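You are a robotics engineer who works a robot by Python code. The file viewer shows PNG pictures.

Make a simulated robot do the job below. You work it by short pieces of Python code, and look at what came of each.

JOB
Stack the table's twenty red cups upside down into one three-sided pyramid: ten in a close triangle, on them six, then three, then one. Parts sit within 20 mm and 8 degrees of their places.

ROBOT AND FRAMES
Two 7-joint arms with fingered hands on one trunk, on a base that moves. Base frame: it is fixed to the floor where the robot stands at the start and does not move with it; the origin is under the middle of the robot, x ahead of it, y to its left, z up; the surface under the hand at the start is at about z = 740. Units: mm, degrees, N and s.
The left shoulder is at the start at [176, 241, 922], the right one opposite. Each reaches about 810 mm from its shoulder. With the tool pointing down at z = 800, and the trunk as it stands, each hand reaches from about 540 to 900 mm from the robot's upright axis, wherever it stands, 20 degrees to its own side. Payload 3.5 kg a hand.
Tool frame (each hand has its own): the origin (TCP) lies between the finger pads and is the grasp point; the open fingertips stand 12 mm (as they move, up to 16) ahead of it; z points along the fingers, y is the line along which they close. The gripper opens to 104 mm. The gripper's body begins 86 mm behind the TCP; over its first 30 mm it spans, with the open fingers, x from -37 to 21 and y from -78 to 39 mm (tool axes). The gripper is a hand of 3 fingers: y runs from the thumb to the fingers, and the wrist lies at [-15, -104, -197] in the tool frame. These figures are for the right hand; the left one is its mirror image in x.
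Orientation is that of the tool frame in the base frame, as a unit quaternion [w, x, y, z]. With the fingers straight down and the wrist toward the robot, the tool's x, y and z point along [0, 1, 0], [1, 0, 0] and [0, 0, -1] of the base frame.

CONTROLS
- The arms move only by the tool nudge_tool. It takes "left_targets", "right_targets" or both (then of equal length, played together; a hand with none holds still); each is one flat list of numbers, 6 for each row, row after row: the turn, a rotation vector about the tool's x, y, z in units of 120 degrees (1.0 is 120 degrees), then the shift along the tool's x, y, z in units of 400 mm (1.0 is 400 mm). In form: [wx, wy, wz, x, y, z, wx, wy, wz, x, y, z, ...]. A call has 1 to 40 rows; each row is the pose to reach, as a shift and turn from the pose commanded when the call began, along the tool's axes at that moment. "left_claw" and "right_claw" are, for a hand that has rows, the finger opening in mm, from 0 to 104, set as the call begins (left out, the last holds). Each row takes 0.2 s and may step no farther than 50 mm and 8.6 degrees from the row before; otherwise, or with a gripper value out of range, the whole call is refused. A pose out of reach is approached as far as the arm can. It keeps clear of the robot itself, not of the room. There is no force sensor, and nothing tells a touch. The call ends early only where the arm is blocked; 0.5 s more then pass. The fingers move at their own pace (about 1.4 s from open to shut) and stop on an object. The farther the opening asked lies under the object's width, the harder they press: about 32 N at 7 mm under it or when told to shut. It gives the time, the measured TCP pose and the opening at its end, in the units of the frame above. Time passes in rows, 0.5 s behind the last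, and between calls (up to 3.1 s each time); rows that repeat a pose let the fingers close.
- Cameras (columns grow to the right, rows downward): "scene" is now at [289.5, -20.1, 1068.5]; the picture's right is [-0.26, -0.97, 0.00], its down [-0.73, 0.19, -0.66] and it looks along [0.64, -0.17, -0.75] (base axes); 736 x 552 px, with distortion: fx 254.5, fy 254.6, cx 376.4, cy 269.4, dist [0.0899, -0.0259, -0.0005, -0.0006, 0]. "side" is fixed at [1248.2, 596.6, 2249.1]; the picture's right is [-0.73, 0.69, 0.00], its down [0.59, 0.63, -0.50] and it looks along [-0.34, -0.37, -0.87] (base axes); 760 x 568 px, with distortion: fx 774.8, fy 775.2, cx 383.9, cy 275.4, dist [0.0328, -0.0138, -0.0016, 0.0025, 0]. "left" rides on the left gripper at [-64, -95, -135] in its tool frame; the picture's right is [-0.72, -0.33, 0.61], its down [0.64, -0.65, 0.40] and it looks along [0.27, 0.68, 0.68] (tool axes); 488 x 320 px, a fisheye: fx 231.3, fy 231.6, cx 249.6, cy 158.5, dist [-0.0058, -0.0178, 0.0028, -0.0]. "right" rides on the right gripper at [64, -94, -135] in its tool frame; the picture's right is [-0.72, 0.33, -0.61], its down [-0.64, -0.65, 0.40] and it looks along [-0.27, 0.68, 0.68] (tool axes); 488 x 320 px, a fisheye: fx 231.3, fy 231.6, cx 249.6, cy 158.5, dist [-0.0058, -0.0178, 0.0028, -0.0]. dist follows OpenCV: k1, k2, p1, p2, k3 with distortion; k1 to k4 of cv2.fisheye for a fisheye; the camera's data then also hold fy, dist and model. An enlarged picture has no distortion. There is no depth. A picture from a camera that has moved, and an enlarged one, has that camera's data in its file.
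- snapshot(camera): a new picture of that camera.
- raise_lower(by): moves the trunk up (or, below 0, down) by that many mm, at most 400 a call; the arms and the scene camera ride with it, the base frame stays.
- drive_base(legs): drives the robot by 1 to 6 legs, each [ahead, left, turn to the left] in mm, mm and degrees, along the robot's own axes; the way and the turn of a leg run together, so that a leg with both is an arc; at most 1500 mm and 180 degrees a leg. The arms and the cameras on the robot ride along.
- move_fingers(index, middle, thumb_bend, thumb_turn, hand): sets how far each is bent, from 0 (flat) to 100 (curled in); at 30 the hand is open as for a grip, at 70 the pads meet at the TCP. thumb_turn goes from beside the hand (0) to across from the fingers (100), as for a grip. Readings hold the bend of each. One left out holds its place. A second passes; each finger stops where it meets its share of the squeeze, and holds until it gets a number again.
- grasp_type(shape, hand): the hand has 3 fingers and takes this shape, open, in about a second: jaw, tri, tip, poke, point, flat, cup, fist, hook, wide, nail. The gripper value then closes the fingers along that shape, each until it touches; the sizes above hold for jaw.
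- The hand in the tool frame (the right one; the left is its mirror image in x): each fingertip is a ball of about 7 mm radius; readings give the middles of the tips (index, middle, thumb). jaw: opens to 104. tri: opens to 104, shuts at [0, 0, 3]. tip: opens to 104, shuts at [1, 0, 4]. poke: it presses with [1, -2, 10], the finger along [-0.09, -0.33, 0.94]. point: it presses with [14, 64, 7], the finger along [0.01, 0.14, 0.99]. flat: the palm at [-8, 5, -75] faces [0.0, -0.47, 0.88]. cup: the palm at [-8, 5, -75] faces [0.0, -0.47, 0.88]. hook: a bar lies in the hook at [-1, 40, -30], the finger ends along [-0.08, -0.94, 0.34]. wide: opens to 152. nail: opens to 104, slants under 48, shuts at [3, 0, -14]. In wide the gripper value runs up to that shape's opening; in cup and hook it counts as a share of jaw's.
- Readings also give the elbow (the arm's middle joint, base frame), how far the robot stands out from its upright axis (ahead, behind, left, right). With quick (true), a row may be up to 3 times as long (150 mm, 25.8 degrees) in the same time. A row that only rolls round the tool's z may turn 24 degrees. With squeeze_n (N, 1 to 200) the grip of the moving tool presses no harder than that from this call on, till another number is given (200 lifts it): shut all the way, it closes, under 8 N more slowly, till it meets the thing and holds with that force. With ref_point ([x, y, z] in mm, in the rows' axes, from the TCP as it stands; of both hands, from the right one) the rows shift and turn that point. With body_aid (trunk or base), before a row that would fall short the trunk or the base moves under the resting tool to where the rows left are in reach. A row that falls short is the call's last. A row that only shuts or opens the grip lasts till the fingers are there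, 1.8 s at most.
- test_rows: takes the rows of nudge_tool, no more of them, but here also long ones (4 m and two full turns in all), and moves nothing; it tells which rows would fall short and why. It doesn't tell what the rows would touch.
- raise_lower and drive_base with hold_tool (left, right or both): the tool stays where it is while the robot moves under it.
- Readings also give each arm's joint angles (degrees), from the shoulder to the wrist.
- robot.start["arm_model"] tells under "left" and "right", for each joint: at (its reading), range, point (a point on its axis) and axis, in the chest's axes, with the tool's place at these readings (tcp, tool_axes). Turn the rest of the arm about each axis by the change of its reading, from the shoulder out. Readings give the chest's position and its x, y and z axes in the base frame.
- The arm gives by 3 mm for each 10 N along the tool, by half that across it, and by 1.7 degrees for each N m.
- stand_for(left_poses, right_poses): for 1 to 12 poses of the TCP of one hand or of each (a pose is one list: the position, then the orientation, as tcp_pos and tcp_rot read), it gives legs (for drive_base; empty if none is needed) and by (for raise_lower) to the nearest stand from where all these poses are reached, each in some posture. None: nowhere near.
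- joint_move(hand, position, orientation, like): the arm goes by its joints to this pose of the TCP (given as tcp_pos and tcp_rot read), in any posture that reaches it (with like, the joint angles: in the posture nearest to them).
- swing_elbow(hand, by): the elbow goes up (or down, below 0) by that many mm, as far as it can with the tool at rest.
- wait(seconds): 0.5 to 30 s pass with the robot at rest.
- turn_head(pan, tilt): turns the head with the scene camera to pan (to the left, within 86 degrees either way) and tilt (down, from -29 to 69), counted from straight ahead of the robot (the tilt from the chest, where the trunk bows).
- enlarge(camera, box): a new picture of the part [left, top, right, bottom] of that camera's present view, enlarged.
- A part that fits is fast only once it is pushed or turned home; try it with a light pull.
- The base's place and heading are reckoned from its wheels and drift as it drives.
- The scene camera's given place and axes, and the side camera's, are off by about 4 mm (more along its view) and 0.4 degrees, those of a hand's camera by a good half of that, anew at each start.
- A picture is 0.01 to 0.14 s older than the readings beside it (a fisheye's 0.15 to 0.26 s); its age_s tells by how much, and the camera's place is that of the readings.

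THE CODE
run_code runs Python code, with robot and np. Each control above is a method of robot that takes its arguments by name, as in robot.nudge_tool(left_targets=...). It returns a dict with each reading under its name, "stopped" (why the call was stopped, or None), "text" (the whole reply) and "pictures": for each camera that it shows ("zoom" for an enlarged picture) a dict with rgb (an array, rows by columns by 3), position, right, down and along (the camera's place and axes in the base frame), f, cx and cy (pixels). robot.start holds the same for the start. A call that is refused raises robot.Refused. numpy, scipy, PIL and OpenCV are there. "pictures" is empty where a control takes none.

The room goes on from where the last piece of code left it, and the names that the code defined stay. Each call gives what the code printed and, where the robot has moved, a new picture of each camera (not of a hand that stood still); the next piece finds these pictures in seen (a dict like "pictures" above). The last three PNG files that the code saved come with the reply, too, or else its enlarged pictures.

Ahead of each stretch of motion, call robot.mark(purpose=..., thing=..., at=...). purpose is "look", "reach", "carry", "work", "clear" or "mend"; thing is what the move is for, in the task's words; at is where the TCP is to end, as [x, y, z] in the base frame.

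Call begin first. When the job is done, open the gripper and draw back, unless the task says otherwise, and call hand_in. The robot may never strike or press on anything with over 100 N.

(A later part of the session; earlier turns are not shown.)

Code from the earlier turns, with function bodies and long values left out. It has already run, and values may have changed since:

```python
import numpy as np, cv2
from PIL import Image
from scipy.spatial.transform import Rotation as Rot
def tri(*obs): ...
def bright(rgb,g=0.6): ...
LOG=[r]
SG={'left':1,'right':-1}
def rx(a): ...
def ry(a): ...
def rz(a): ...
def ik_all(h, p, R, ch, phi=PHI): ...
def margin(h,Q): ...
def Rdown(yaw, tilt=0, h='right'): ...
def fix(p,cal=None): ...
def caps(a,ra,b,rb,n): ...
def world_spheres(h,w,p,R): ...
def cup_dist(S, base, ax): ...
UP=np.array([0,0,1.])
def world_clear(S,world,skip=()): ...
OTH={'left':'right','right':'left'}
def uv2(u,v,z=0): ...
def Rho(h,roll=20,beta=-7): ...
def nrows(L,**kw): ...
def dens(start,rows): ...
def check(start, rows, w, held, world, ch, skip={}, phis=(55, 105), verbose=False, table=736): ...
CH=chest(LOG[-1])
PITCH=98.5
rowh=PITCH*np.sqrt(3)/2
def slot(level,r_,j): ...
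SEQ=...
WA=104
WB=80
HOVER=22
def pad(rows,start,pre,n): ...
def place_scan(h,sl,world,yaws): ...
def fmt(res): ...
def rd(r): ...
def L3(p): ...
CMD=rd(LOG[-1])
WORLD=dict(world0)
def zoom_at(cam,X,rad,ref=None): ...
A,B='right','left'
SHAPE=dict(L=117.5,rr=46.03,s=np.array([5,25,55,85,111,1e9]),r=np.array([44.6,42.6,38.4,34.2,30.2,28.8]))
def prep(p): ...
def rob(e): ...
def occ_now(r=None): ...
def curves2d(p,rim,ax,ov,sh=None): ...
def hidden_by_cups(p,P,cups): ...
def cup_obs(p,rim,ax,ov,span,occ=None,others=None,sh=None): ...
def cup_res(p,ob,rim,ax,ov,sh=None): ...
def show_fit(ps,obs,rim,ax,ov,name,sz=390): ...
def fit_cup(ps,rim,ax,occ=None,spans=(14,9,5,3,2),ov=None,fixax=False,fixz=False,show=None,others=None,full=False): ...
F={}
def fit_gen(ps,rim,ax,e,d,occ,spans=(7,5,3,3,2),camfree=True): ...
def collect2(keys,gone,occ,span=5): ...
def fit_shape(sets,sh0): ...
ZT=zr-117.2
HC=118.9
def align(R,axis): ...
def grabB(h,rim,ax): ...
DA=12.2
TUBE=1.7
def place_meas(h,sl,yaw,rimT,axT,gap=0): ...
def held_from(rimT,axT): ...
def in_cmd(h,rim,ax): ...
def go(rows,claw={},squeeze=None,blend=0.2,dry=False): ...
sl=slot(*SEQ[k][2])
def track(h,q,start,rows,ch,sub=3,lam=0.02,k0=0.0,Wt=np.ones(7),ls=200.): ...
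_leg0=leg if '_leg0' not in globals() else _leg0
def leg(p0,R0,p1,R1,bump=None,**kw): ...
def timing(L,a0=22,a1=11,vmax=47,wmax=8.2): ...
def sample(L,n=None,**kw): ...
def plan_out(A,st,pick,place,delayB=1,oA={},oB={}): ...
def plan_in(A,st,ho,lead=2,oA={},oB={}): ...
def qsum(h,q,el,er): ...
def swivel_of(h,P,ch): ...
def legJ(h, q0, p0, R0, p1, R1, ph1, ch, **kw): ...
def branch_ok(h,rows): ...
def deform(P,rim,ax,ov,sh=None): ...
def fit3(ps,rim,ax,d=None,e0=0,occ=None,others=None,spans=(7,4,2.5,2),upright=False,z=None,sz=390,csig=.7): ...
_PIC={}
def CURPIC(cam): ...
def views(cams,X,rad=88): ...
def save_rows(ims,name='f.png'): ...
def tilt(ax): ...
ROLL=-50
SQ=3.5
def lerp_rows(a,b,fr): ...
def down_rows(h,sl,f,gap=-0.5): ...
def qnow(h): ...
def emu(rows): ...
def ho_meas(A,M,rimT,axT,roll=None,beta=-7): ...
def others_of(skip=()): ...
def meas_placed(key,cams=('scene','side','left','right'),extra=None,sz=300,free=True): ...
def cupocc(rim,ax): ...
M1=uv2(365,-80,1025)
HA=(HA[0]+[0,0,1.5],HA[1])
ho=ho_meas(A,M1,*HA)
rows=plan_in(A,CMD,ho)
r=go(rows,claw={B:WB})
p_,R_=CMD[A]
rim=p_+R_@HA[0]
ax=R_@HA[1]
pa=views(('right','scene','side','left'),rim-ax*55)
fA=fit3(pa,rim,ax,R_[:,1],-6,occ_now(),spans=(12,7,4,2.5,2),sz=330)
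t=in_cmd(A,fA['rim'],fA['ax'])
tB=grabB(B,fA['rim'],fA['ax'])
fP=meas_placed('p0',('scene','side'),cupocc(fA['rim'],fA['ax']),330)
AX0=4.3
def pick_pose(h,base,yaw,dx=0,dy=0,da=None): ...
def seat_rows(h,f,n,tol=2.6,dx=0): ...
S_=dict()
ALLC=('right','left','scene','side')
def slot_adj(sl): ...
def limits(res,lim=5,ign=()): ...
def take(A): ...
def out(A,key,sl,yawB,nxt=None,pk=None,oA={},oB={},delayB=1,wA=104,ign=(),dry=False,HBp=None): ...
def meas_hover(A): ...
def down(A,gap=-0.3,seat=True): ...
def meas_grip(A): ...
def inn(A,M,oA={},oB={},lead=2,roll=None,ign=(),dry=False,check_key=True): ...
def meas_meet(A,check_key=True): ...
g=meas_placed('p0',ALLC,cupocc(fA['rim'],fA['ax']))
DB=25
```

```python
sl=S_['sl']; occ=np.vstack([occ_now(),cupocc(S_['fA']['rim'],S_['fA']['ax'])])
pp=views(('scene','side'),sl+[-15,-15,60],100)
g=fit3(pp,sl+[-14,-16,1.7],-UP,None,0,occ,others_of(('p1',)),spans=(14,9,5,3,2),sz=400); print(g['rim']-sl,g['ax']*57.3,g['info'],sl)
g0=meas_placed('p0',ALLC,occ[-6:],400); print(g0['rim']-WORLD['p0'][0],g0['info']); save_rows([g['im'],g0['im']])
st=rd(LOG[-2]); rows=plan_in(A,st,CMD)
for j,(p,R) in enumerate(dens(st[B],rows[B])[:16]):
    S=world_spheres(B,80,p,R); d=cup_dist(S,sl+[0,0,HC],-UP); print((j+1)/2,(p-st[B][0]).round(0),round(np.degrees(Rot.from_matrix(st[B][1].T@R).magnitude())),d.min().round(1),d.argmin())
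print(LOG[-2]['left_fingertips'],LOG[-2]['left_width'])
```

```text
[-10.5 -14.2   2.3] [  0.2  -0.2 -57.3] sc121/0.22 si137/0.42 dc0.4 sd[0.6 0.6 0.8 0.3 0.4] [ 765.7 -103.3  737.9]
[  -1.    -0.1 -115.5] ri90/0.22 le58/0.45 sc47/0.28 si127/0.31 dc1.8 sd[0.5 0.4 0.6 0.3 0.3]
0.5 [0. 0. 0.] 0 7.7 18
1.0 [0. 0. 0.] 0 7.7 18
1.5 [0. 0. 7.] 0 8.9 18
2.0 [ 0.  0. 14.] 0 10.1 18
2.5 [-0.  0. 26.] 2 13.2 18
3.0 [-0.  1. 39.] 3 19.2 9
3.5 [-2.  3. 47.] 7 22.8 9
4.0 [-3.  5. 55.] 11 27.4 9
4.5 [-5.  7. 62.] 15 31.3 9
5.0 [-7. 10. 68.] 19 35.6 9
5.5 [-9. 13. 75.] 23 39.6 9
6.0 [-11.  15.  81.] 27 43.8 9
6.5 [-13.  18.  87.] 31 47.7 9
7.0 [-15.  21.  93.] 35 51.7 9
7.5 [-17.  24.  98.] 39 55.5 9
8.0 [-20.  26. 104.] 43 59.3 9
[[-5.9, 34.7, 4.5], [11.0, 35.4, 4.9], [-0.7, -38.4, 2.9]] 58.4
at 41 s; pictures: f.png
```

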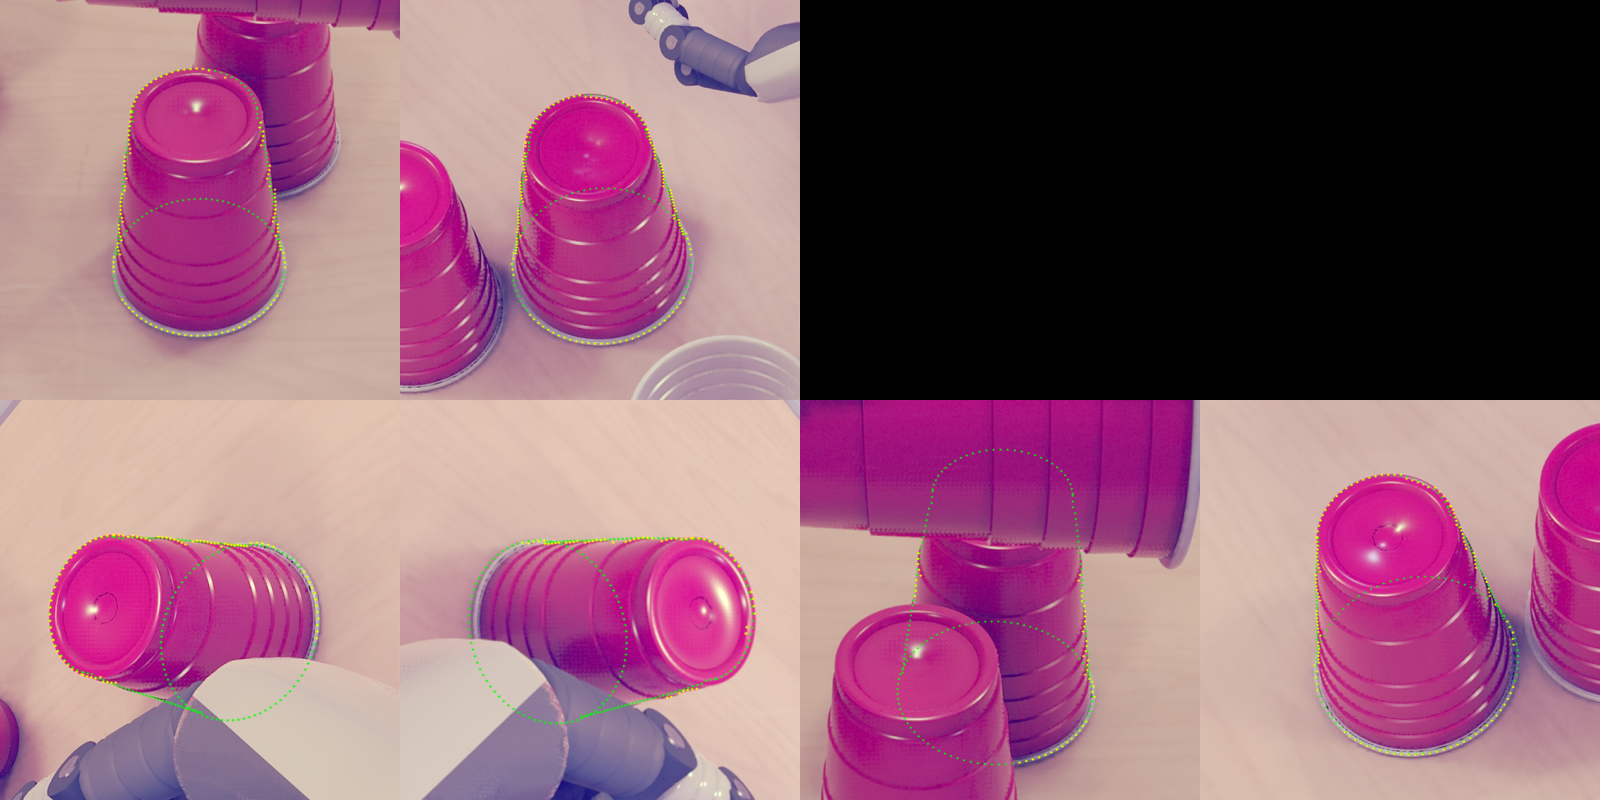

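```python
WORLD['p1']=(np.r_[g['rim'][:2],ZT+HC],-UP); WORLD['p0']=(np.r_[(g0['rim'][:2]+WORLD['p0'][0][:2])/2,ZT+HC],-UP)
a0=WORLD['p0'][0][:2];a1=WORLD['p1'][0][:2]; HD=np.degrees(np.arctan2(*(a1-a0)[::-1]))-150; print(a0,a1,np.linalg.norm(a1-a0),HD)
def slot0(level,r_,j):
    n=4-level; return rz(HD)@[(r_-(n-1)/3)*rowh,(j-(n-r_-1)/2)*PITCH,0]
PC=np.r_[(a0+a1)/2,0]-(slot0(0,3,0)+slot0(0,2,1))/2
def slot(level,r_,j): return PC+slot0(level,r_,j)+[0,0,ZT+level*HC]
print(PC,[(r_,j,slot(0,r_,j)[:2].round(0).tolist()) for r_ in range(4) for j in range(4-r_)])
def plan_in(A,st,ho,lead=2,oA={},oB={}):
    B=OTH[A]
    LA=leg(*st[A],*ho[A],**{**dict(l0=60,l1=0,a=80,b=30,d0=UP,win=(.08,1)),**oA}); LB=leg(*st[B],*ho[B],**{**dict(l0=36,l1=20,a=50,b=50,d0=-st[B][1][:,2],win=(0,.92)),**oB})
    nA=nrows(LA,a0=16,a1=22); n=max(nA+lead,nrows(LB,a0=16,a1=18))
    return {A:pad(sample(LA,n-lead,a0=16,a1=22),st[A],1,n+1),B:pad(sample(LB,n,a0=16,a1=18),st[B],1,n+1)}
W=dict(WORLD)
for k,(sl_,i) in enumerate([((0,2,0),13),((0,1,2),14),((0,1,1),15),((0,0,2),16),((0,0,3),None)]):
    print(sl_,place_scan('left',slot(*sl_),W,range(-70,11,10))); W['p%d'%(k+2)]=(slot(*sl_)+[0,0,HC],-UP)
```

```text
[ 842.2 -163.6] [ 755.2 -117.5] 98.49270600015126 2.0685700213352334
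[ 671.7 -169.8    0. ] [(0, 0, [592.0, -321.0]), (0, 1, [588.0, -222.0]), (0, 2, [585.0, -124.0]), (0, 3, [581.0, -25.0]), (1, 0, [675.0, -268.0]), (1, 1, [672.0, -170.0]), (1, 2, [668.0, -71.0]), (2, 0, [759.0, -216.0]), (2, 1, [755.0, -118.0]), (3, 0, [842.0, -164.0])]
(0, 2, 0) [(-70, 15, 24), (-60, 21, 25), (-50, 28, 25), (-40, 36, 24), (-30, 32, 23), (-20, 25, 20), (-10, 18, 17), (0, 13, 13), (10, 10, 8)]
(0, 1, 2) [(-70, 18, 36), (-60, 13, 32), (-50, 10, 30), (-40, 9, 28), (-30, 11, 27), (-20, 11, 27), (-10, 11, 28), (0, 14, 30), (10, 19, 26)]
(0, 1, 1) [(-70, 15, 41), (-60, 13, 40), (-50, 10, 39), (-40, 9, 38), (-30, 11, 35), (-20, 11, 32), (-10, 11, 28), (0, 13, 25), (10, 10, 21)]
(0, 0, 2) [(-70, 18, 24), (-60, 13, 21), (-50, 10, 20), (-40, 9, 19), (-30, 11, 19), (-20, 11, 20), (-10, 11, 22), (0, 13, 23), (10, 10, 17)]
(0, 0, 3) [(-70, 11, 12), (-60, 13, 9), (-50, 10, 7), (-40, 9, 5), (-30, 11, 4), (-20, 11, 4), (-10, 11, 5), (0, 14, 7), (10, 19, 10)]
at 41 s; pictures: none, as the robot has not moved
```

```python
WB=76
take(A)
out(A,'p2',slot(0,2,0),-28,13,pick_pose(A,WORLD[13][0],5))
```

```text
t 41.9 None l dp[ 0.3 -0.5 -0.8] dw[-0.  -0.   0.1] w63.2 phi78 | r dp[-0.7  0.7 -0.1] dw[0.1 0.2 0.3] w88.4 phi67
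OUT 21 rjoint:30@17.5/364 rhand:45@21.0/14 ljoint:22@21.0/514 lhand:38@21.0/p0 cupX:32@4.5 lcup:12@16.5/p1
r q[70, 62, -68, 112, 51, -60, 42] m30 step8 q6max-46 elz1023 err0 | l q[98, -1, -101, 68, 59, -56, 61] m22 step8 q6max-35 elz1066 err0
t 47.6 None l dp[ 1.6 -0.2 -0.2] dw[ 0.1 -0.1  0. ] w60.2 phi96 | r dp[ 1.1  0.1 -0.9] dw[-0.1  0.1 -0.2] w97.5 phi82
hover [-1.6  1.7 21.9] [-3.3 -1.4] inhand [ 2.2 -2.5 94. ] sq[-4.2 -0.3  0.5] ri99/0.33 le67/0.25 sc108/0.22 si48/0.38 dc0.7 sd[0.4 0.4 0.6 0.4 0.5]
pick [-5.3 -0.8 -9.8] [  0.   -1.  116.3] [ 0.3 -0.4] 97.5 ri103/0.28 sc97/0.28 si76/0.18 dc1.3 sd[0.5 0.5 0.6 0.2 0.3]
at 50 s; pictures: scene, right, left, side, f.png
```

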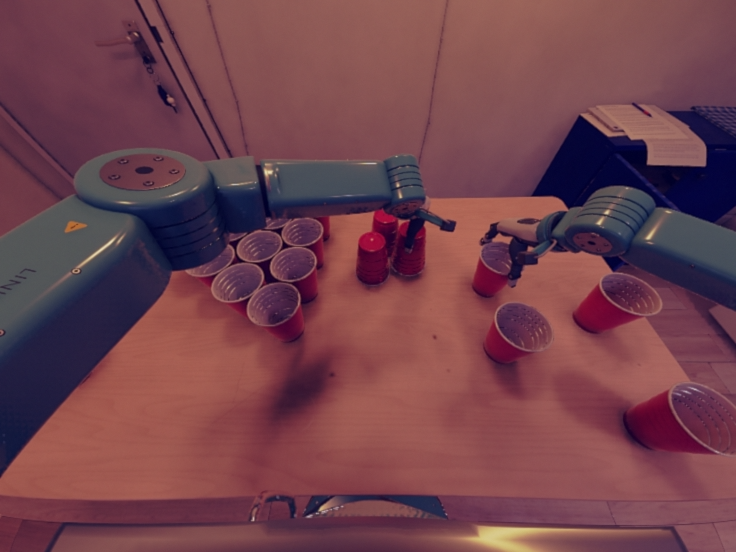

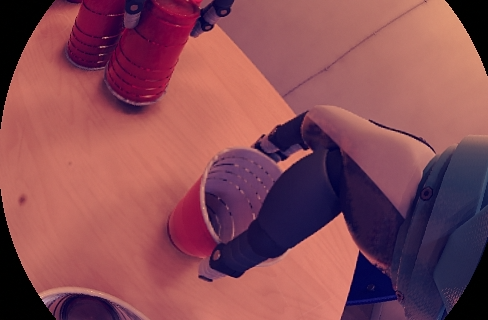

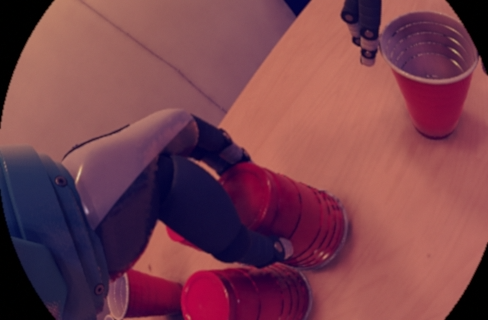

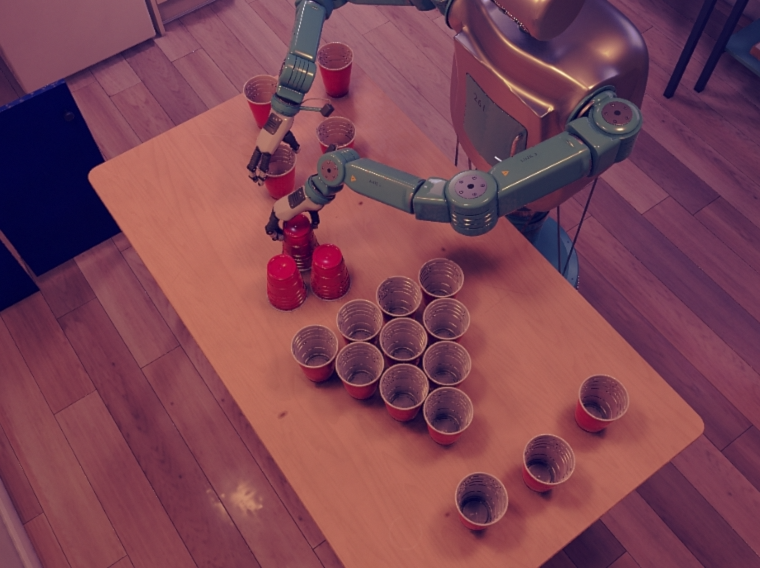

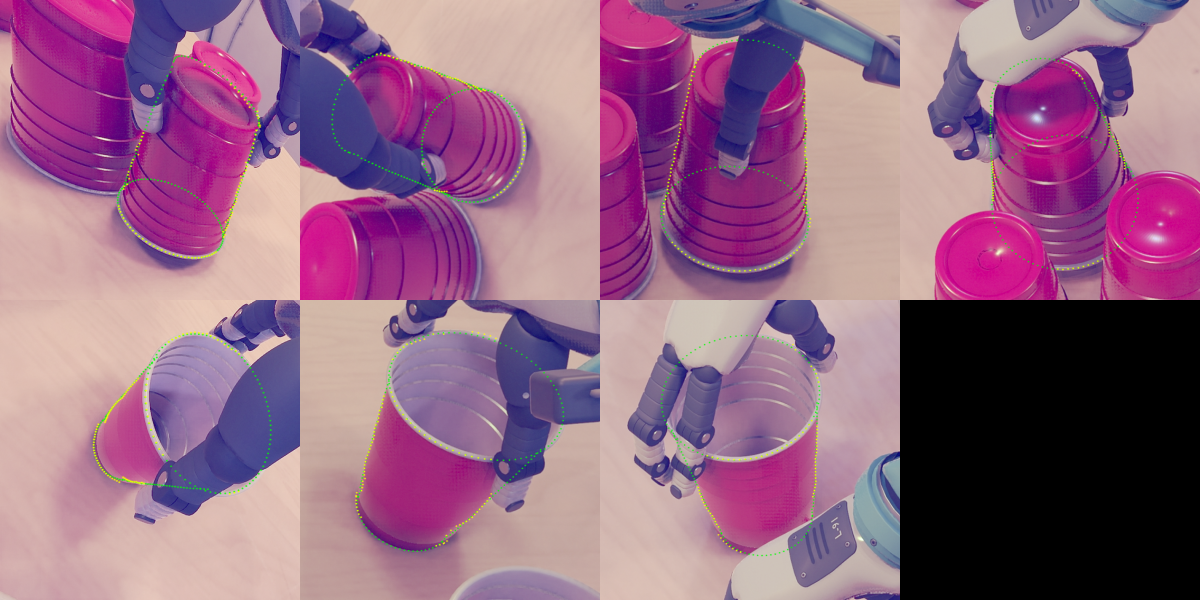

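```python
meas_hover(A)
down(A)
sl=S_['sl']; f=fit3(views(ALLC,sl+[0,0,60]),sl+[0,0,1.7],-UP,CMD[B][1][:,1],-4,occ_now(),others_of(('p2',)),spans=(5,3,2),sz=300); print('set',f['rim']-sl,f['ax'][:2]*57.3,f['info'],LOG[-1]['left_fingertips'])
inn(A,M1)
```

```text
hover [-0.1  4.4 22.2] [-2.5  0.2] inhand [ 5.2 -2.5 93.7] sq[-4.8 -0.4  0.4] ri97/0.35 le68/0.26 sc102/0.20 si48/0.44 dc0.8 sd[0.5 0.4 0.6 0.5 0.5]
pick [-5.3 -0.8 -9.8] [ -0.   -1.  116.3] [ 0.2 -0.4] 97.5 ri102/0.33 sc95/0.29 si77/0.18 dc1.3 sd[0.5 0.5 0.6 0.2 0.3]
t 55.5 None l dp[-0.4  2.1  3. ] dw[ 0.1 -0.1  0. ] w59.6 phi97 | r dp[ 0.8  0.2 -0.2] dw[-0.1  0.1 -0.2] w91.6 phi82
grip [ -6.1   1.3 -10.1] [-0.4  0.1] [[6.5, 55.8, 4.1], [-12.2, 48.6, 4.4], [0.2, -54.4, 3.1]] sq[-0.3 -0.8  0.2] ri98/0.23 sc88/0.23 si90/0.27 dc1.0 sd[0.5 0.6 0.7 0.3 0.3]
set [-2.  -2.3  2.7] [ 0.4 -2. ] sq[-4.4 -0.4  0.2] ri92/0.42 le69/0.21 sc97/0.24 si42/0.32 dc0.9 sd[0.5 0.4 0.6 0.5 0.7] [[-5.8, 33.9, 3.7], [11.7, 35.2, 4.4], [-0.3, -39.9, 3.2]]
IN 20 rjoint:29@4.0/362 ljoint:22@0.5/512 lhand:38@1.0/p0 cupX:16@13.5
r q[66, 48, -51, 113, 85, -47, 120] m29 step8 q6max-47 elz1019 err0 | l q[81, 50, -71, 114, 84, -36, 128] m21 step7 q6max-36 elz1064 err0
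t 60.7 None l dp[ 0.9 -1.1 -0. ] dw[0.2 0.2 0.3] w75.4 phi79 | r dp[-2.2  1.9  0.8] dw[ 0.  -0.4  0. ] w93.9 phi66
meet [-11.9  -2.7 -13.6] [ 1.  -1.7] Bcorr [ 8.5 -1.7  3. ] sq[-8.2 -0.2  0.1] ri25/0.79 le32/0.69 sc39/0.79 si31/0.77 dc0.3 sd[0.5 0.6 0.6 0.6 0.7]
placed p2 [-4.8  0.7  1.9] [-0.7  0. ] ri55/0.25 le5/0.93 sc128/0.27 si93/0.40 dc1.0 sd[0.5 0.5 0.8 0.3 0.4]
at 61 s; pictures: scene, right, left, side, f.png, g.png
```

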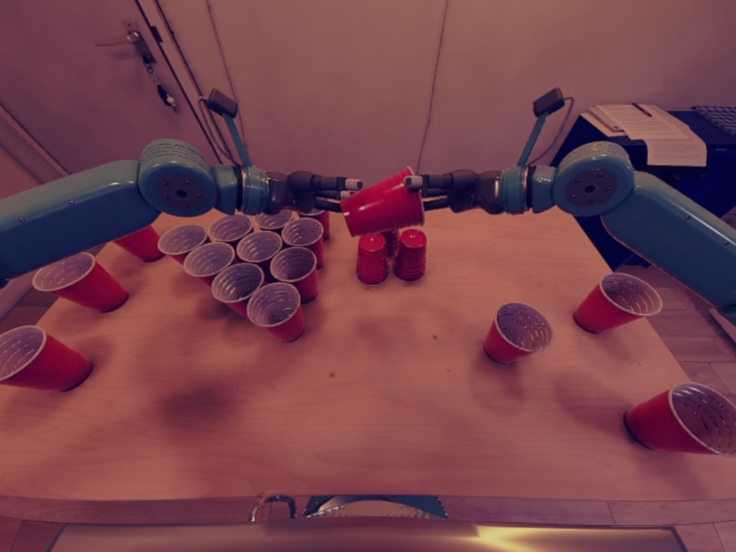

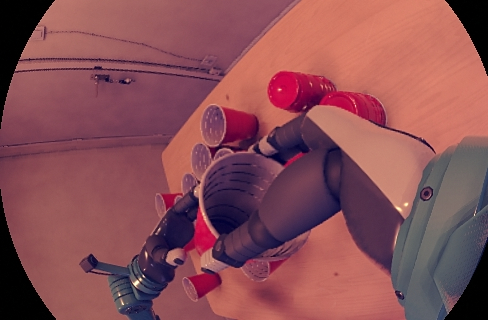

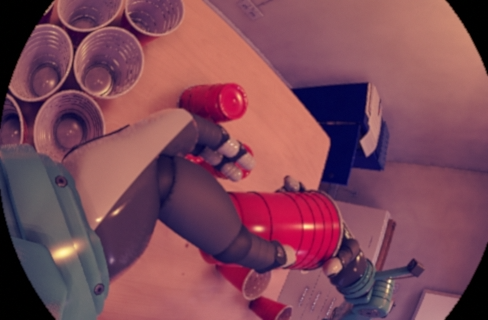

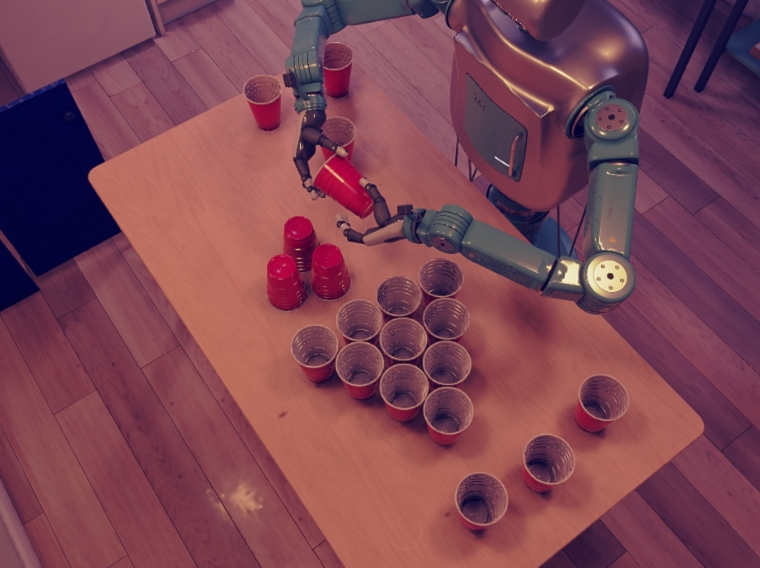

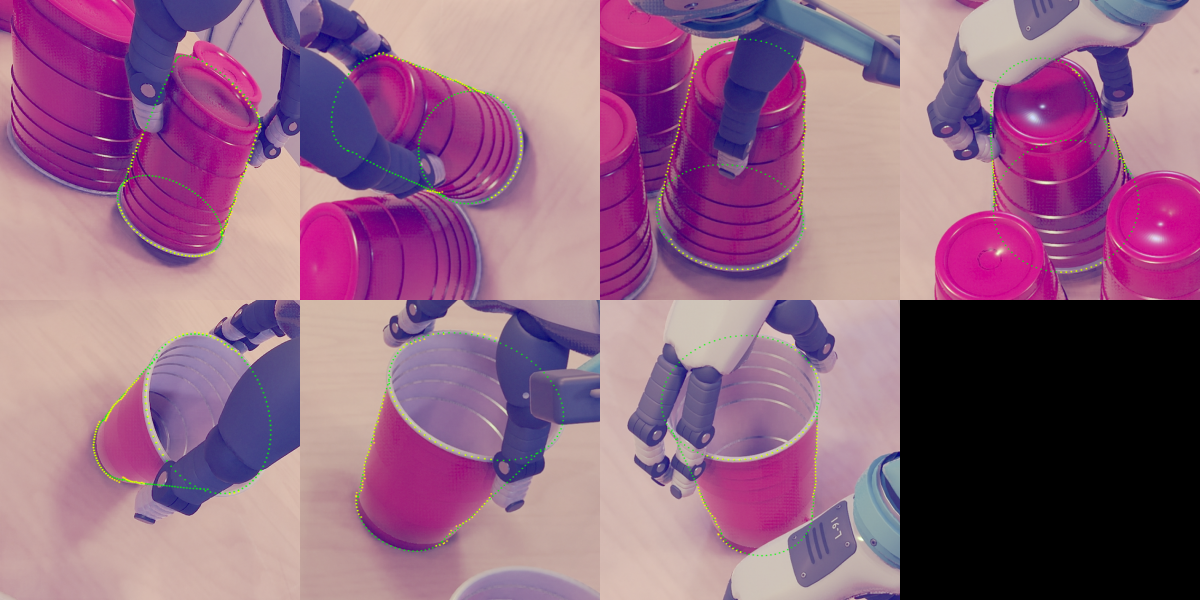

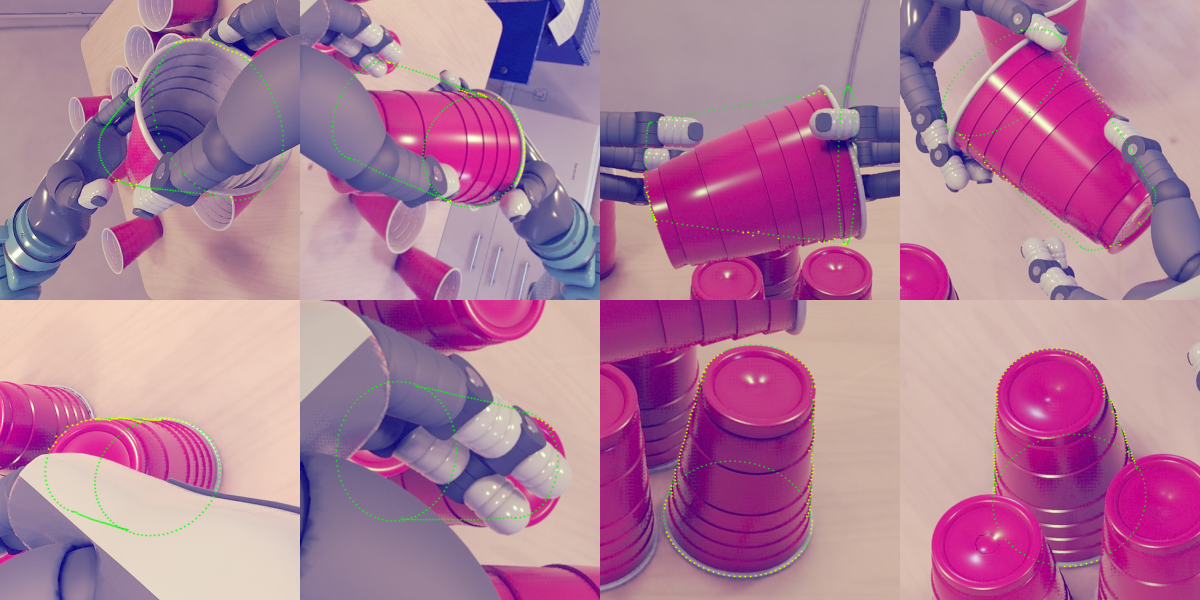

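```python
for x in LOG[3:]: print(x['t'],x['right_width'],x['right_bend'],x['right_fingertips'],x['left_width'],x['left_bend'])
def fit_multi(ps,starts,d,e0,occ,others=None,sz=300):
    best=None
    for rim,ax in starts:
        pp=[fix(prep(p)) for p in ps]; ob=[cup_obs(p,rim,ax,(np.array([e0,0,0.]),d),6,occ,others) for p in pp]; sc=sum((o[1]<4).sum() for o in ob)
        if best is None or sc>best[0]: best=(sc,rim,ax)
    return fit3(ps,best[1],best[2],d,e0,occ,others,spans=(10,7,4,2.5,2),sz=sz)
def meas_meet(A,check_key=True):
    B=OTH[A]; HA=S_['HA']; key=S_['key']; p_,R_=CMD[A]; rim=p_+R_@HA[0]; ax=R_@HA[1]
    starts=[(rim,R_@rx(b)@ry(-a*SG[A])@HA[1]) for a in(0,6,-6,12,-12,18,-18,24,-24) for b in(0,6,-6)]
    f=S_['fA']=fit_multi(views(ALLC,rim-ax*55,95),starts,R_[:,1],-4,occ_now()); t=in_cmd(A,f['rim'],f['ax']); tB=grabB(B,f['rim'],f['ax'])
    print('meet',t[0],t[1][:2]*57.3,'Bcorr',CMD[B][1].T@(tB[0]-CMD[B][0]),f['info']); ims=[f['im']]
    if check_key:
        g=meas_placed(key,ALLC,cupocc(f['rim'],f['ax'])); print('placed',key,g['rim']-S_['sl'],g['ax'][:2]*57.3,g['info']); ims.append(g['im'])
        c=g['rim']-g['ax']*40; S_['placed']=(np.linalg.norm(c[:2]-S_['sl'][:2]),tilt(g['ax']))
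        if S_['placed'][0]<8: WORLD[key]=(np.r_[c[:2],WORLD[key][0][2]],-UP)
    save_rows(ims,'g.png')
meas_meet(A,False)
p_,R_=CMD[A]
Image.fromarray(np.hstack([bright(zoom_at(c,p_-R_[:,2]*15,70)['rgb'],.55)[:488,:700] for c in('side','right')])).save('a.png')
```

```text
8.7 104.2 [30.0, 30.0, 29.0, 97.0] [[5.3, 59.3, 3.0], [-10.4, 59.7, 4.0], [0.5, -60.1, 1.0]] 103.7 [30.0, 30.0, 30.0, 97.0]
9.4 99.8 [30.0, 37.0, 29.0, 97.0] [[5.3, 59.3, 3.0], [-10.9, 50.7, 4.4], [0.5, -60.1, 1.0]] 103.7 [30.0, 30.0, 30.0, 97.0]
10.3 91.5 [32.0, 41.0, 33.0, 97.0] [[6.2, 55.0, 3.8], [-10.6, 43.6, 4.1], [0.5, -55.8, 3.2]] 103.7 [30.0, 30.0, 30.0, 97.0]
13.8 88.3 [34.0, 43.0, 35.0, 98.0] [[6.0, 52.0, 4.4], [-11.0, 42.4, 4.3], [0.1, -55.2, 2.9]] 80.1 [40.0, 39.0, 39.0, 99.0]
15.3 88.3 [34.0, 43.0, 35.0, 98.0] [[6.0, 52.0, 4.4], [-11.0, 42.4, 4.3], [0.1, -55.2, 2.9]] 80.1 [40.0, 39.0, 39.0, 99.0]
17.0 88.1 [36.0, 43.0, 33.0, 98.0] [[6.2, 50.3, 5.7], [-11.0, 42.4, 4.3], [0.0, -52.6, 4.8]] 59.4 [47.0, 48.0, 46.0, 99.0]
22.5 103.5 [30.0, 30.0, 33.0, 97.0] [[5.9, 57.8, 3.5], [-11.0, 59.0, 3.6], [0.1, -59.9, 1.7]] 58.8 [48.0, 48.0, 47.0, 99.0]
23.7 89.6 [35.0, 39.0, 34.0, 98.0] [[6.2, 52.8, 4.2], [-10.5, 48.2, 3.8], [0.4, -59.6, 2.2]] 58.9 [48.0, 48.0, 47.0, 100.0]
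28.1 86.4 [38.0, 40.0, 34.0, 98.0] [[5.7, 48.8, 3.8], [-10.7, 45.9, 4.4], [0.3, -55.7, 3.1]] 82.3 [39.0, 39.0, 38.0, 99.0]
29.9 88.4 [38.0, 41.0, 32.0, 98.0] [[6.4, 47.8, 3.6], [-11.3, 44.7, 4.0], [0.0, -55.5, 3.2]] 60.6 [48.0, 47.0, 46.0, 100.0]
35.2 98.9 [30.0, 30.0, 33.0, 98.0] [[5.5, 57.7, 3.8], [-10.8, 59.5, 4.6], [-0.5, -60.4, 1.7]] 58.7 [49.0, 48.0, 46.0, 100.0]
36.5 88.9 [32.0, 41.0, 35.0, 98.0] [[5.6, 55.3, 3.4], [-11.0, 44.5, 3.5], [0.2, -54.9, 3.0]] 58.4 [49.0, 48.0, 46.0, 99.0]
40.6 88.3 [33.0, 41.0, 36.0, 98.0] [[6.0, 53.7, 3.7], [-11.0, 44.5, 3.5], [-0.6, -51.6, 3.3]] 82.7 [39.0, 39.0, 38.0, 98.0]
41.9 88.4 [34.0, 41.0, 36.0, 98.0] [[5.7, 53.7, 4.8], [-12.6, 43.6, 4.0], [1.1, -52.5, 2.6]] 63.2 [49.0, 48.0, 44.0, 99.0]
47.6 97.5 [30.0, 30.0, 35.0, 97.0] [[5.9, 58.4, 2.6], [-11.2, 58.5, 4.1], [0.5, -59.4, 1.1]] 60.2 [49.0, 48.0, 45.0, 99.0]
55.5 91.6 [33.0, 37.0, 34.0, 98.0] [[6.5, 55.8, 4.1], [-12.2, 48.6, 4.4], [0.2, -54.4, 3.1]] 59.6 [49.0, 49.0, 45.0, 99.0]
60.7 93.9 [32.0, 38.0, 33.0, 98.0] [[6.5, 55.8, 4.1], [-12.2, 48.6, 4.4], [0.6, -52.5, 4.5]] 75.4 [41.0, 41.0, 41.0, 99.0]
meet [ -8.5   0.2 -10.5] [16.9 -0.9] Bcorr [30.7 -0.1  3.7] sq[-7.5  0.  -0.7] ri62/0.51 le41/0.87 sc129/0.42 si101/0.40 dc1.2 sd[0.4 0.5 0.5 0.4 0.3]
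at 61 s; pictures: g.png, a.png
```

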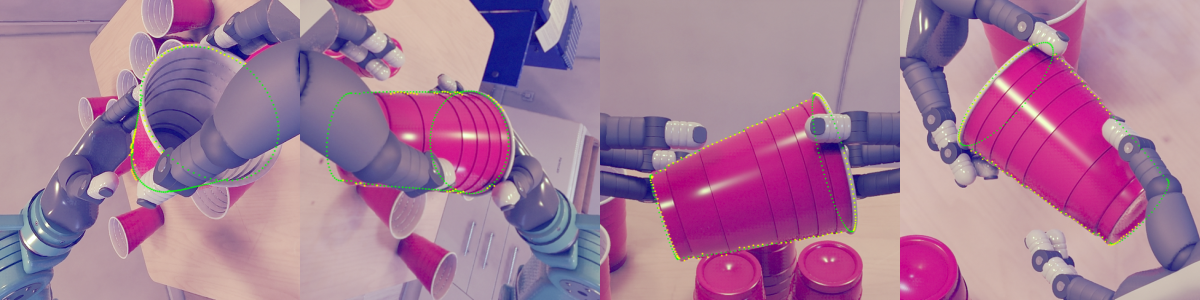

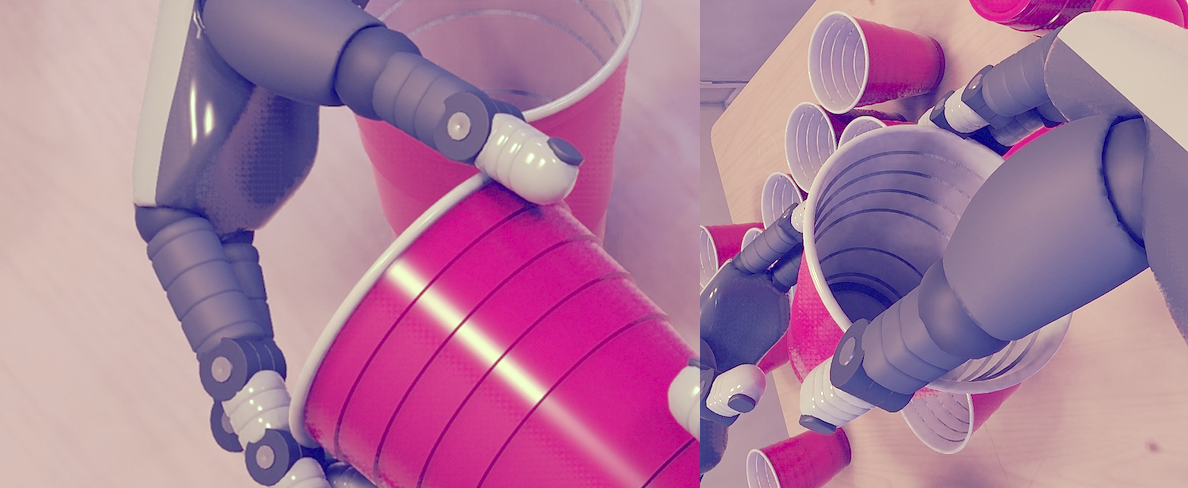

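```python
SQ=5; AX0=2.0
f=S_['fA']; tB=grabB(B,f['rim'],f['ax']); rw=lerp_rows(CMD[B],tB,[.2,.55,.87,1])
print([round(cup_dist(world_spheres(B,76,*x),f['rim']-f['ax']*117.2,f['ax']).min(),1) for x in [CMD[B]]+rw],[world_clear(world_spheres(B,76,*x),WORLD) for x in rw[-1:]],emu({B:rw}))
robot.mark(purpose='mend',thing='red cup (line up with its sagged base)',at=L3(tB[0]))
go({B:rw})
p_,R_=CMD[A]; f=S_['fA']=fit3(views(ALLC,f['rim']-f['ax']*55),f['rim'],f['ax'],R_[:,1],-6,occ_now(),spans=(7,4,2.5,2),sz=300); tB=grabB(B,f['rim'],f['ax'])
print(in_cmd(A,f['rim'],f['ax']),CMD[B][1].T@(tB[0]-CMD[B][0]),f['info']); save_rows([f['im']])
```

```text
[np.float64(9.4), np.float64(7.2), np.float64(5.0), np.float64(5.0), np.float64(4.4)] [(999, None)] l q[61, 50, -63, 127, 39, -31, 169] m3 step17 q6max-29 elz1001 err0
t 62.0 None l dp[ 1.  -2.3 -0.8] dw[-0.1 -0.2  0.1] w75.4 phi69 | r dp[-1.9  1.5  1. ] dw[0.  0.1 0.1] w89.4 phi66
(array([-10.3,  -1.3, -12.6]), array([ 0.3, -0. , -1. ])) [ 2.8 -2.5  1.1] sq[-5.7  0.   0.2] ri14/0.33 le1/1.90 sc23/0.70 si1/1.51 dc0.1 sd[3.3 7.3 4.8 7.6 3.7]
at 62 s; pictures: scene, right, left, side, f.png
```

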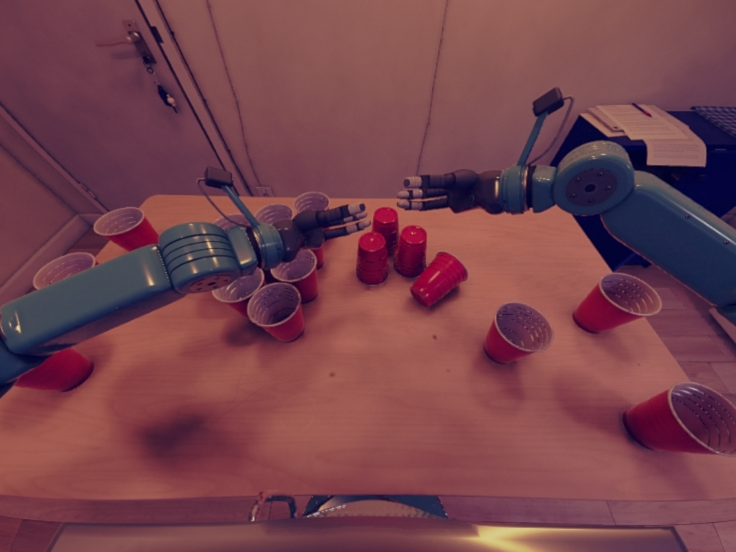

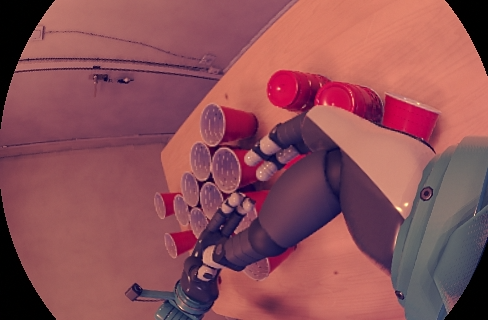

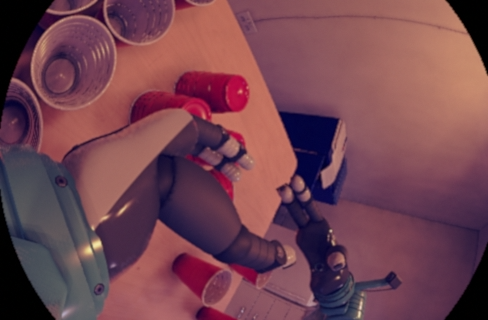

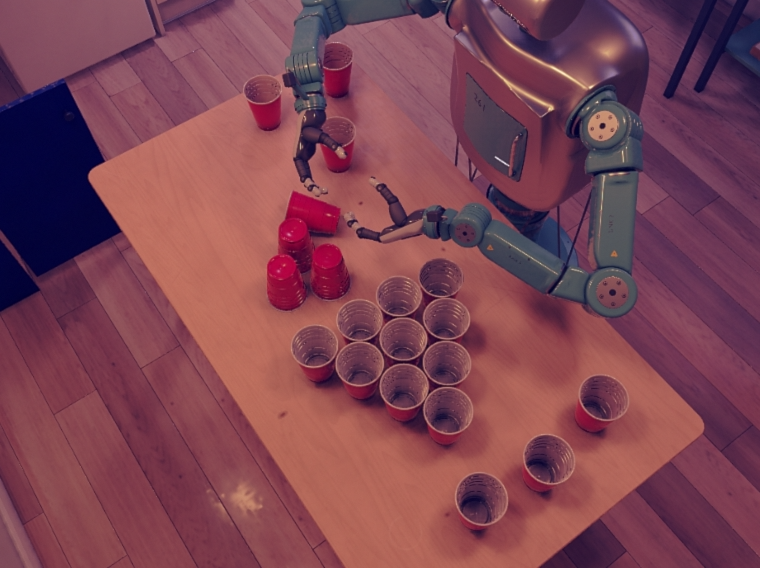

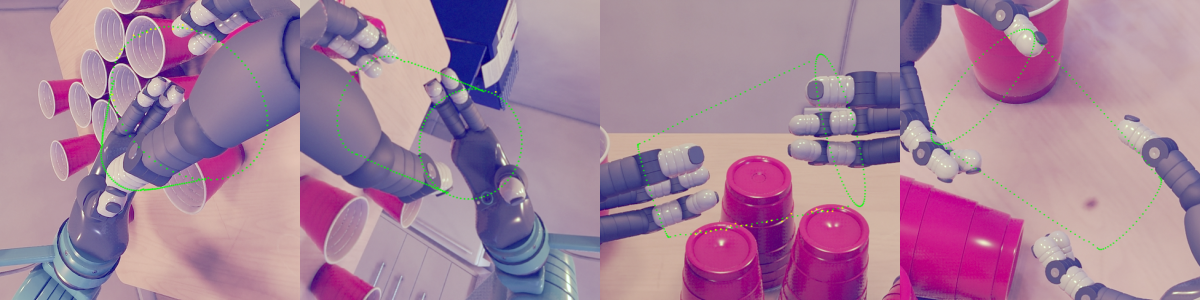

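```python
print(LOG[-1]['right_fingertips'],LOG[-1]['right_bend'],LOG[-1]['left_joint angles'],LOG[-1]['right_joint angles'])
sc=fix(dict(CURPIC('scene'),cam='scene')); sd=fix(dict(CURPIC('side'),cam='side'))
base_=tri((sc,(421,296)),(sd,(337,221)))[0]; rim_=tri((sc,(453,266)),(sd,(290,206)))[0]; print(base_,rim_)
ax=(rim_-base_)/np.linalg.norm(rim_-base_); mid=(rim_+base_)/2
pp=views(('scene','side','right'),mid,95)
fL=fit3(pp,mid+ax*58,ax,None,0,occ_now(),others_of(),spans=(14,9,5,3,2),sz=400); print(fL['rim'],fL['ax'],fL['rim']-fL['ax']*117.2,fL['info']); ims=[fL['im']]
for key in('p0','p1','p2'):
    b=WORLD[key][0]; pp=views(ALLC,b-[0,0,60],100); st0=b-[0,0,117.2]
    starts=[(st0+[dx,dy,0],-UP) for dx in range(-16,17,8) for dy in range(-16,17,8)]
    g=fit_multi(pp,starts,np.array([1.,0,0]),0,np.vstack([occ_now(),cupocc(fL['rim'],fL['ax'])]),others_of((key,)),300); print(key,g['rim'],g['rim']-st0,g['ax'][:2]*57.3,g['info']); ims.append(g['im']); F[key]=g
save_rows(ims)
```

```text
[[6.8, 51.4, 4.5], [-10.9, 46.9, 3.6], [-0.7, -51.1, 4.0]] [36.0, 39.0, 34.0, 98.0] [57.6, 49.0, -59.1, 126.4, 40.6, -32.2, 165.3] [67.2, 48.3, -51.9, 113.2, 85.5, -46.8, 120.8]
[ 646.8 -218.8  769.4] [ 707.6 -309.3  793. ]
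[ 713.7 -309.8  784.6] [ 0.6 -0.8  0.2] [ 645.  -216.9  764.9] sc132/0.36 si96/0.29 ri53/0.24 dc0.7 sd[0.4 0.4 0.8 0.3 0.4]
p0 [ 842.8 -163.8  739.7] [ 0.6 -0.1  0. ] [-0.2 -0. ] sq[-2.  -0.3  0.6] ri79/0.32 le95/0.57 sc81/0.47 si120/0.31 dc0.7 sd[0.5 0.4 0.6 0.3 0.4]
p1 [ 755.4 -118.2  738.6] [ 0.2 -0.7 -1. ] [ 1.  -0.8] sq[-0.8  0.3 -0.1] ri0/0.00 le44/0.61 sc131/0.45 si124/0.57 dc0.5 sd[0.5 0.5 0.5 0.3 0.3]
p2 [ 766.3 -219.2  738.7] [11.9 -3.9 -0.9] [-0.6  0.1] sq[-0.  -0.3  0.5] ri58/0.30 le7/0.28 sc126/0.30 si94/0.34 dc0.8 sd[0.5 0.5 0.8 0.3 0.4]
at 65 s; pictures: f.png
```

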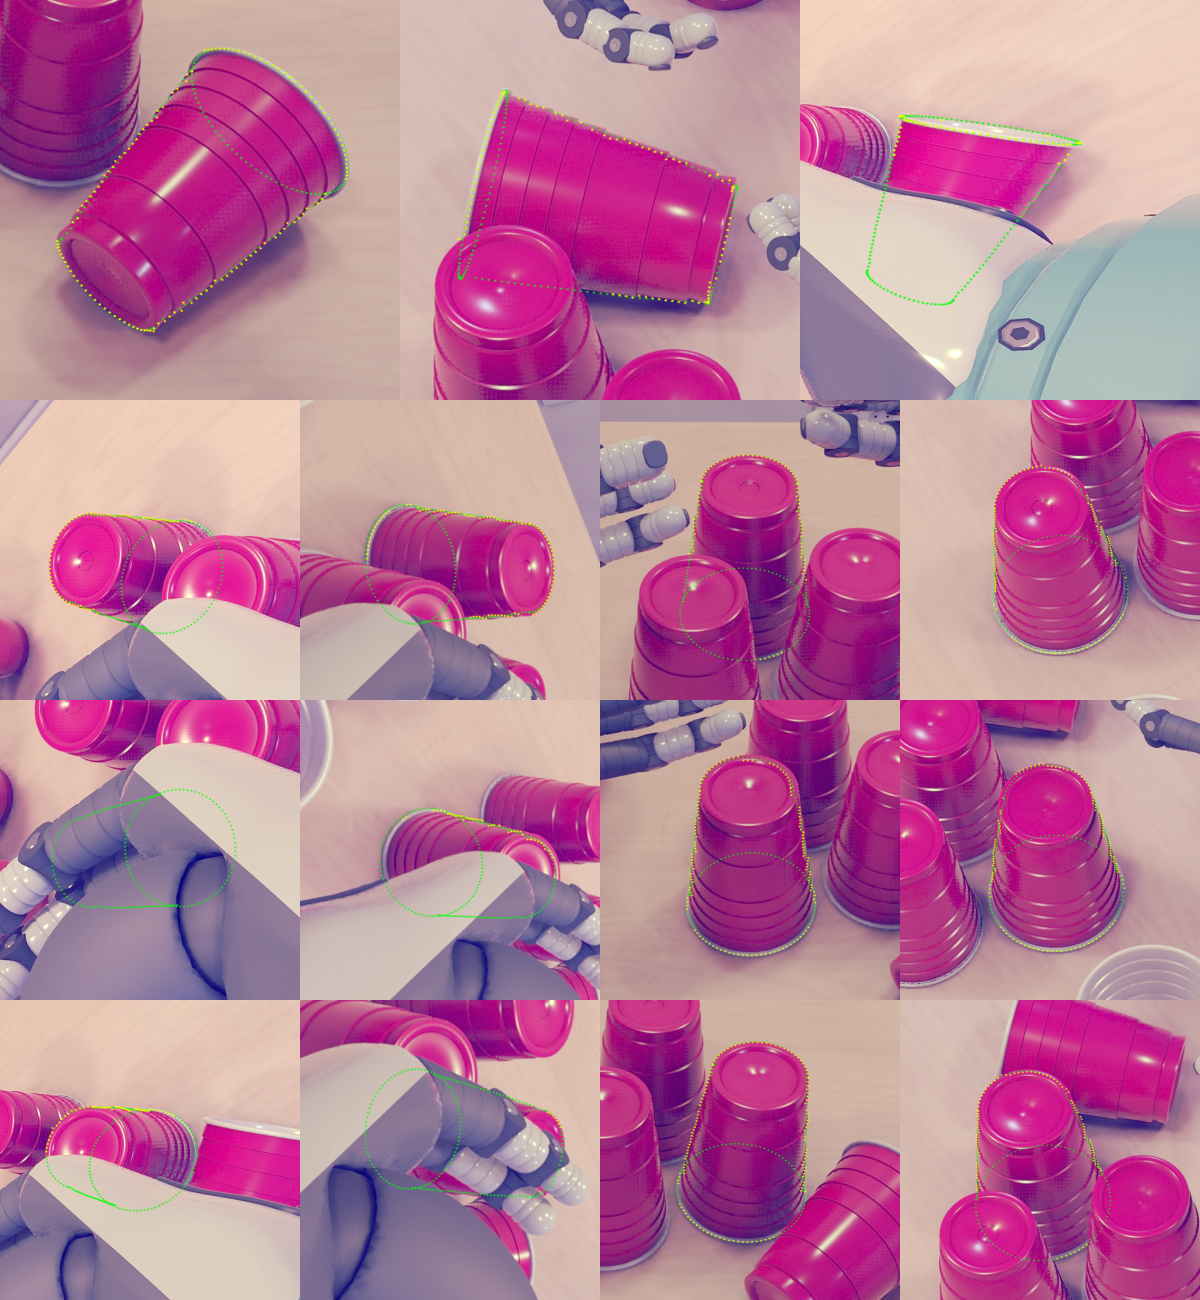

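```python
for key in('p0','p1','p2'): c=F[key]['rim']-F[key]['ax']*40; WORLD[key]=(np.r_[c[:2],ZT+HC],-UP)
_PIC.clear(); mid=fL['rim']-fL['ax']*58
fL=fit3(views(('scene','side','right'),mid,95),fL['rim'],fL['ax'],None,0,occ_now(),others_of(),spans=(9,5,3,2),sz=400); print(fL['rim'],fL['ax']*100,fL['info'])
open('/workdir/plan6.py','w').write('''
def leg(p0,R0,p1,R1,mix=0.0,**kw):
    # mix=1: the tool's x axis (about which a pinched cup cannot swing) keeps its slope; mix=0: shortest turn
    P,F,_,_=_leg0(p0,R0,p1,R1,**kw); rv=Rot.from_matrix(R0.T@R1).as_rotvec()
    Rs=Rot.from_matrix(R0)*Rot.from_rotvec(np.outer(F,rv))
    if mix:
        e0=Rot.from_matrix(R0).as_euler('ZYX'); e1=Rot.from_matrix(R1).as_euler('ZYX'); de=(e1-e0+np.pi)%(2*np.pi)-np.pi
        Re=Rot.from_euler('ZYX',e0+np.outer(F,de)); Rs=Rs*Rot.from_rotvec((Rs.inv()*Re).as_rotvec()*mix)
    return P,Rs
''')
exec(open('/workdir/plan6.py').read())
A,B='right','left'
axL=fL['ax']; baseL=fL['rim']-axL*117.2; hd=np.degrees(np.arctan2(axL[1],axL[0])); WORLD['L']=(baseL,axL)
for th in(30,36,42):
  for hh in (22,28):
    R=Rdown(hd+90,-(90-th),'right'); p=baseL+axL*hh-R@[-1.5,0,0]
    S=world_spheres(A,78,p,R); Q,_,el,d=ik_all(A,p,R,CH,np.arange(40,111,10.))
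    print(th,hh,R[:,2],world_clear(S,WORLD,('L',)),'own',cup_dist(S,baseL,axL).min().round(1),'table',(S[:,2]-S[:,3]).min().round(1)-ZT,margin(A,Q).round(0),Q[3].round(0))
```

```text
[ 713.7 -309.9  784.8] [ 58.5 -79.2  17.4] sc132/0.36 si100/0.33 ri52/0.31 dc0.7 sd[0.4 0.4 0.8 0.4 0.5]
30 22 [ 0.5 -0.7 -0.5] (np.float64(19.068745952982468), 'p2') own 5.9 table 15.374231245044712 [34. 31. 27. 24. 21. 20. 19. 16.] [ 59.  26. -95. 110. -21. -91.  28.]
30 28 [ 0.5 -0.7 -0.5] (np.float64(15.4377761513752), 'p2') own 5.2 table 16.37423124504471 [34. 32. 28. 25. 22. 21. 20. 16.] [ 59.  26. -94. 110. -21. -90.  27.]
36 22 [ 0.5 -0.7 -0.6] (np.float64(18.611501962262956), 'p2') own 5.7 table 15.474231245044734 [32. 32. 29. 27. 25. 24. 24. 18.] [ 59.  28. -93. 112. -15. -88.  29.]
36 28 [ 0.5 -0.7 -0.6] (np.float64(14.965746930393664), 'p2') own 5.0 table 16.474231245044734 [32. 32. 30. 28. 26. 25. 24. 18.] [ 59.  29. -92. 112. -15. -87.  28.]
42 22 [ 0.4 -0.6 -0.7] (np.float64(18.221747516278107), 'p2') own 5.5 table 15.574231245044757 [30. 30. 30. 30. 29. 29. 27. 19.] [ 60.  30. -90. 114.  -9. -85.  29.]
42 28 [ 0.4 -0.6 -0.7] (np.float64(14.57242903711084), 'p2') own 4.8 table 16.67423124504478 [30. 30. 30. 30. 30. 30. 28. 19.] [ 60.  31. -89. 114.  -9. -84.  29.]
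at 65 s; pictures: 352_zoom.png, 354_zoom.png, 356_zoom.png
```

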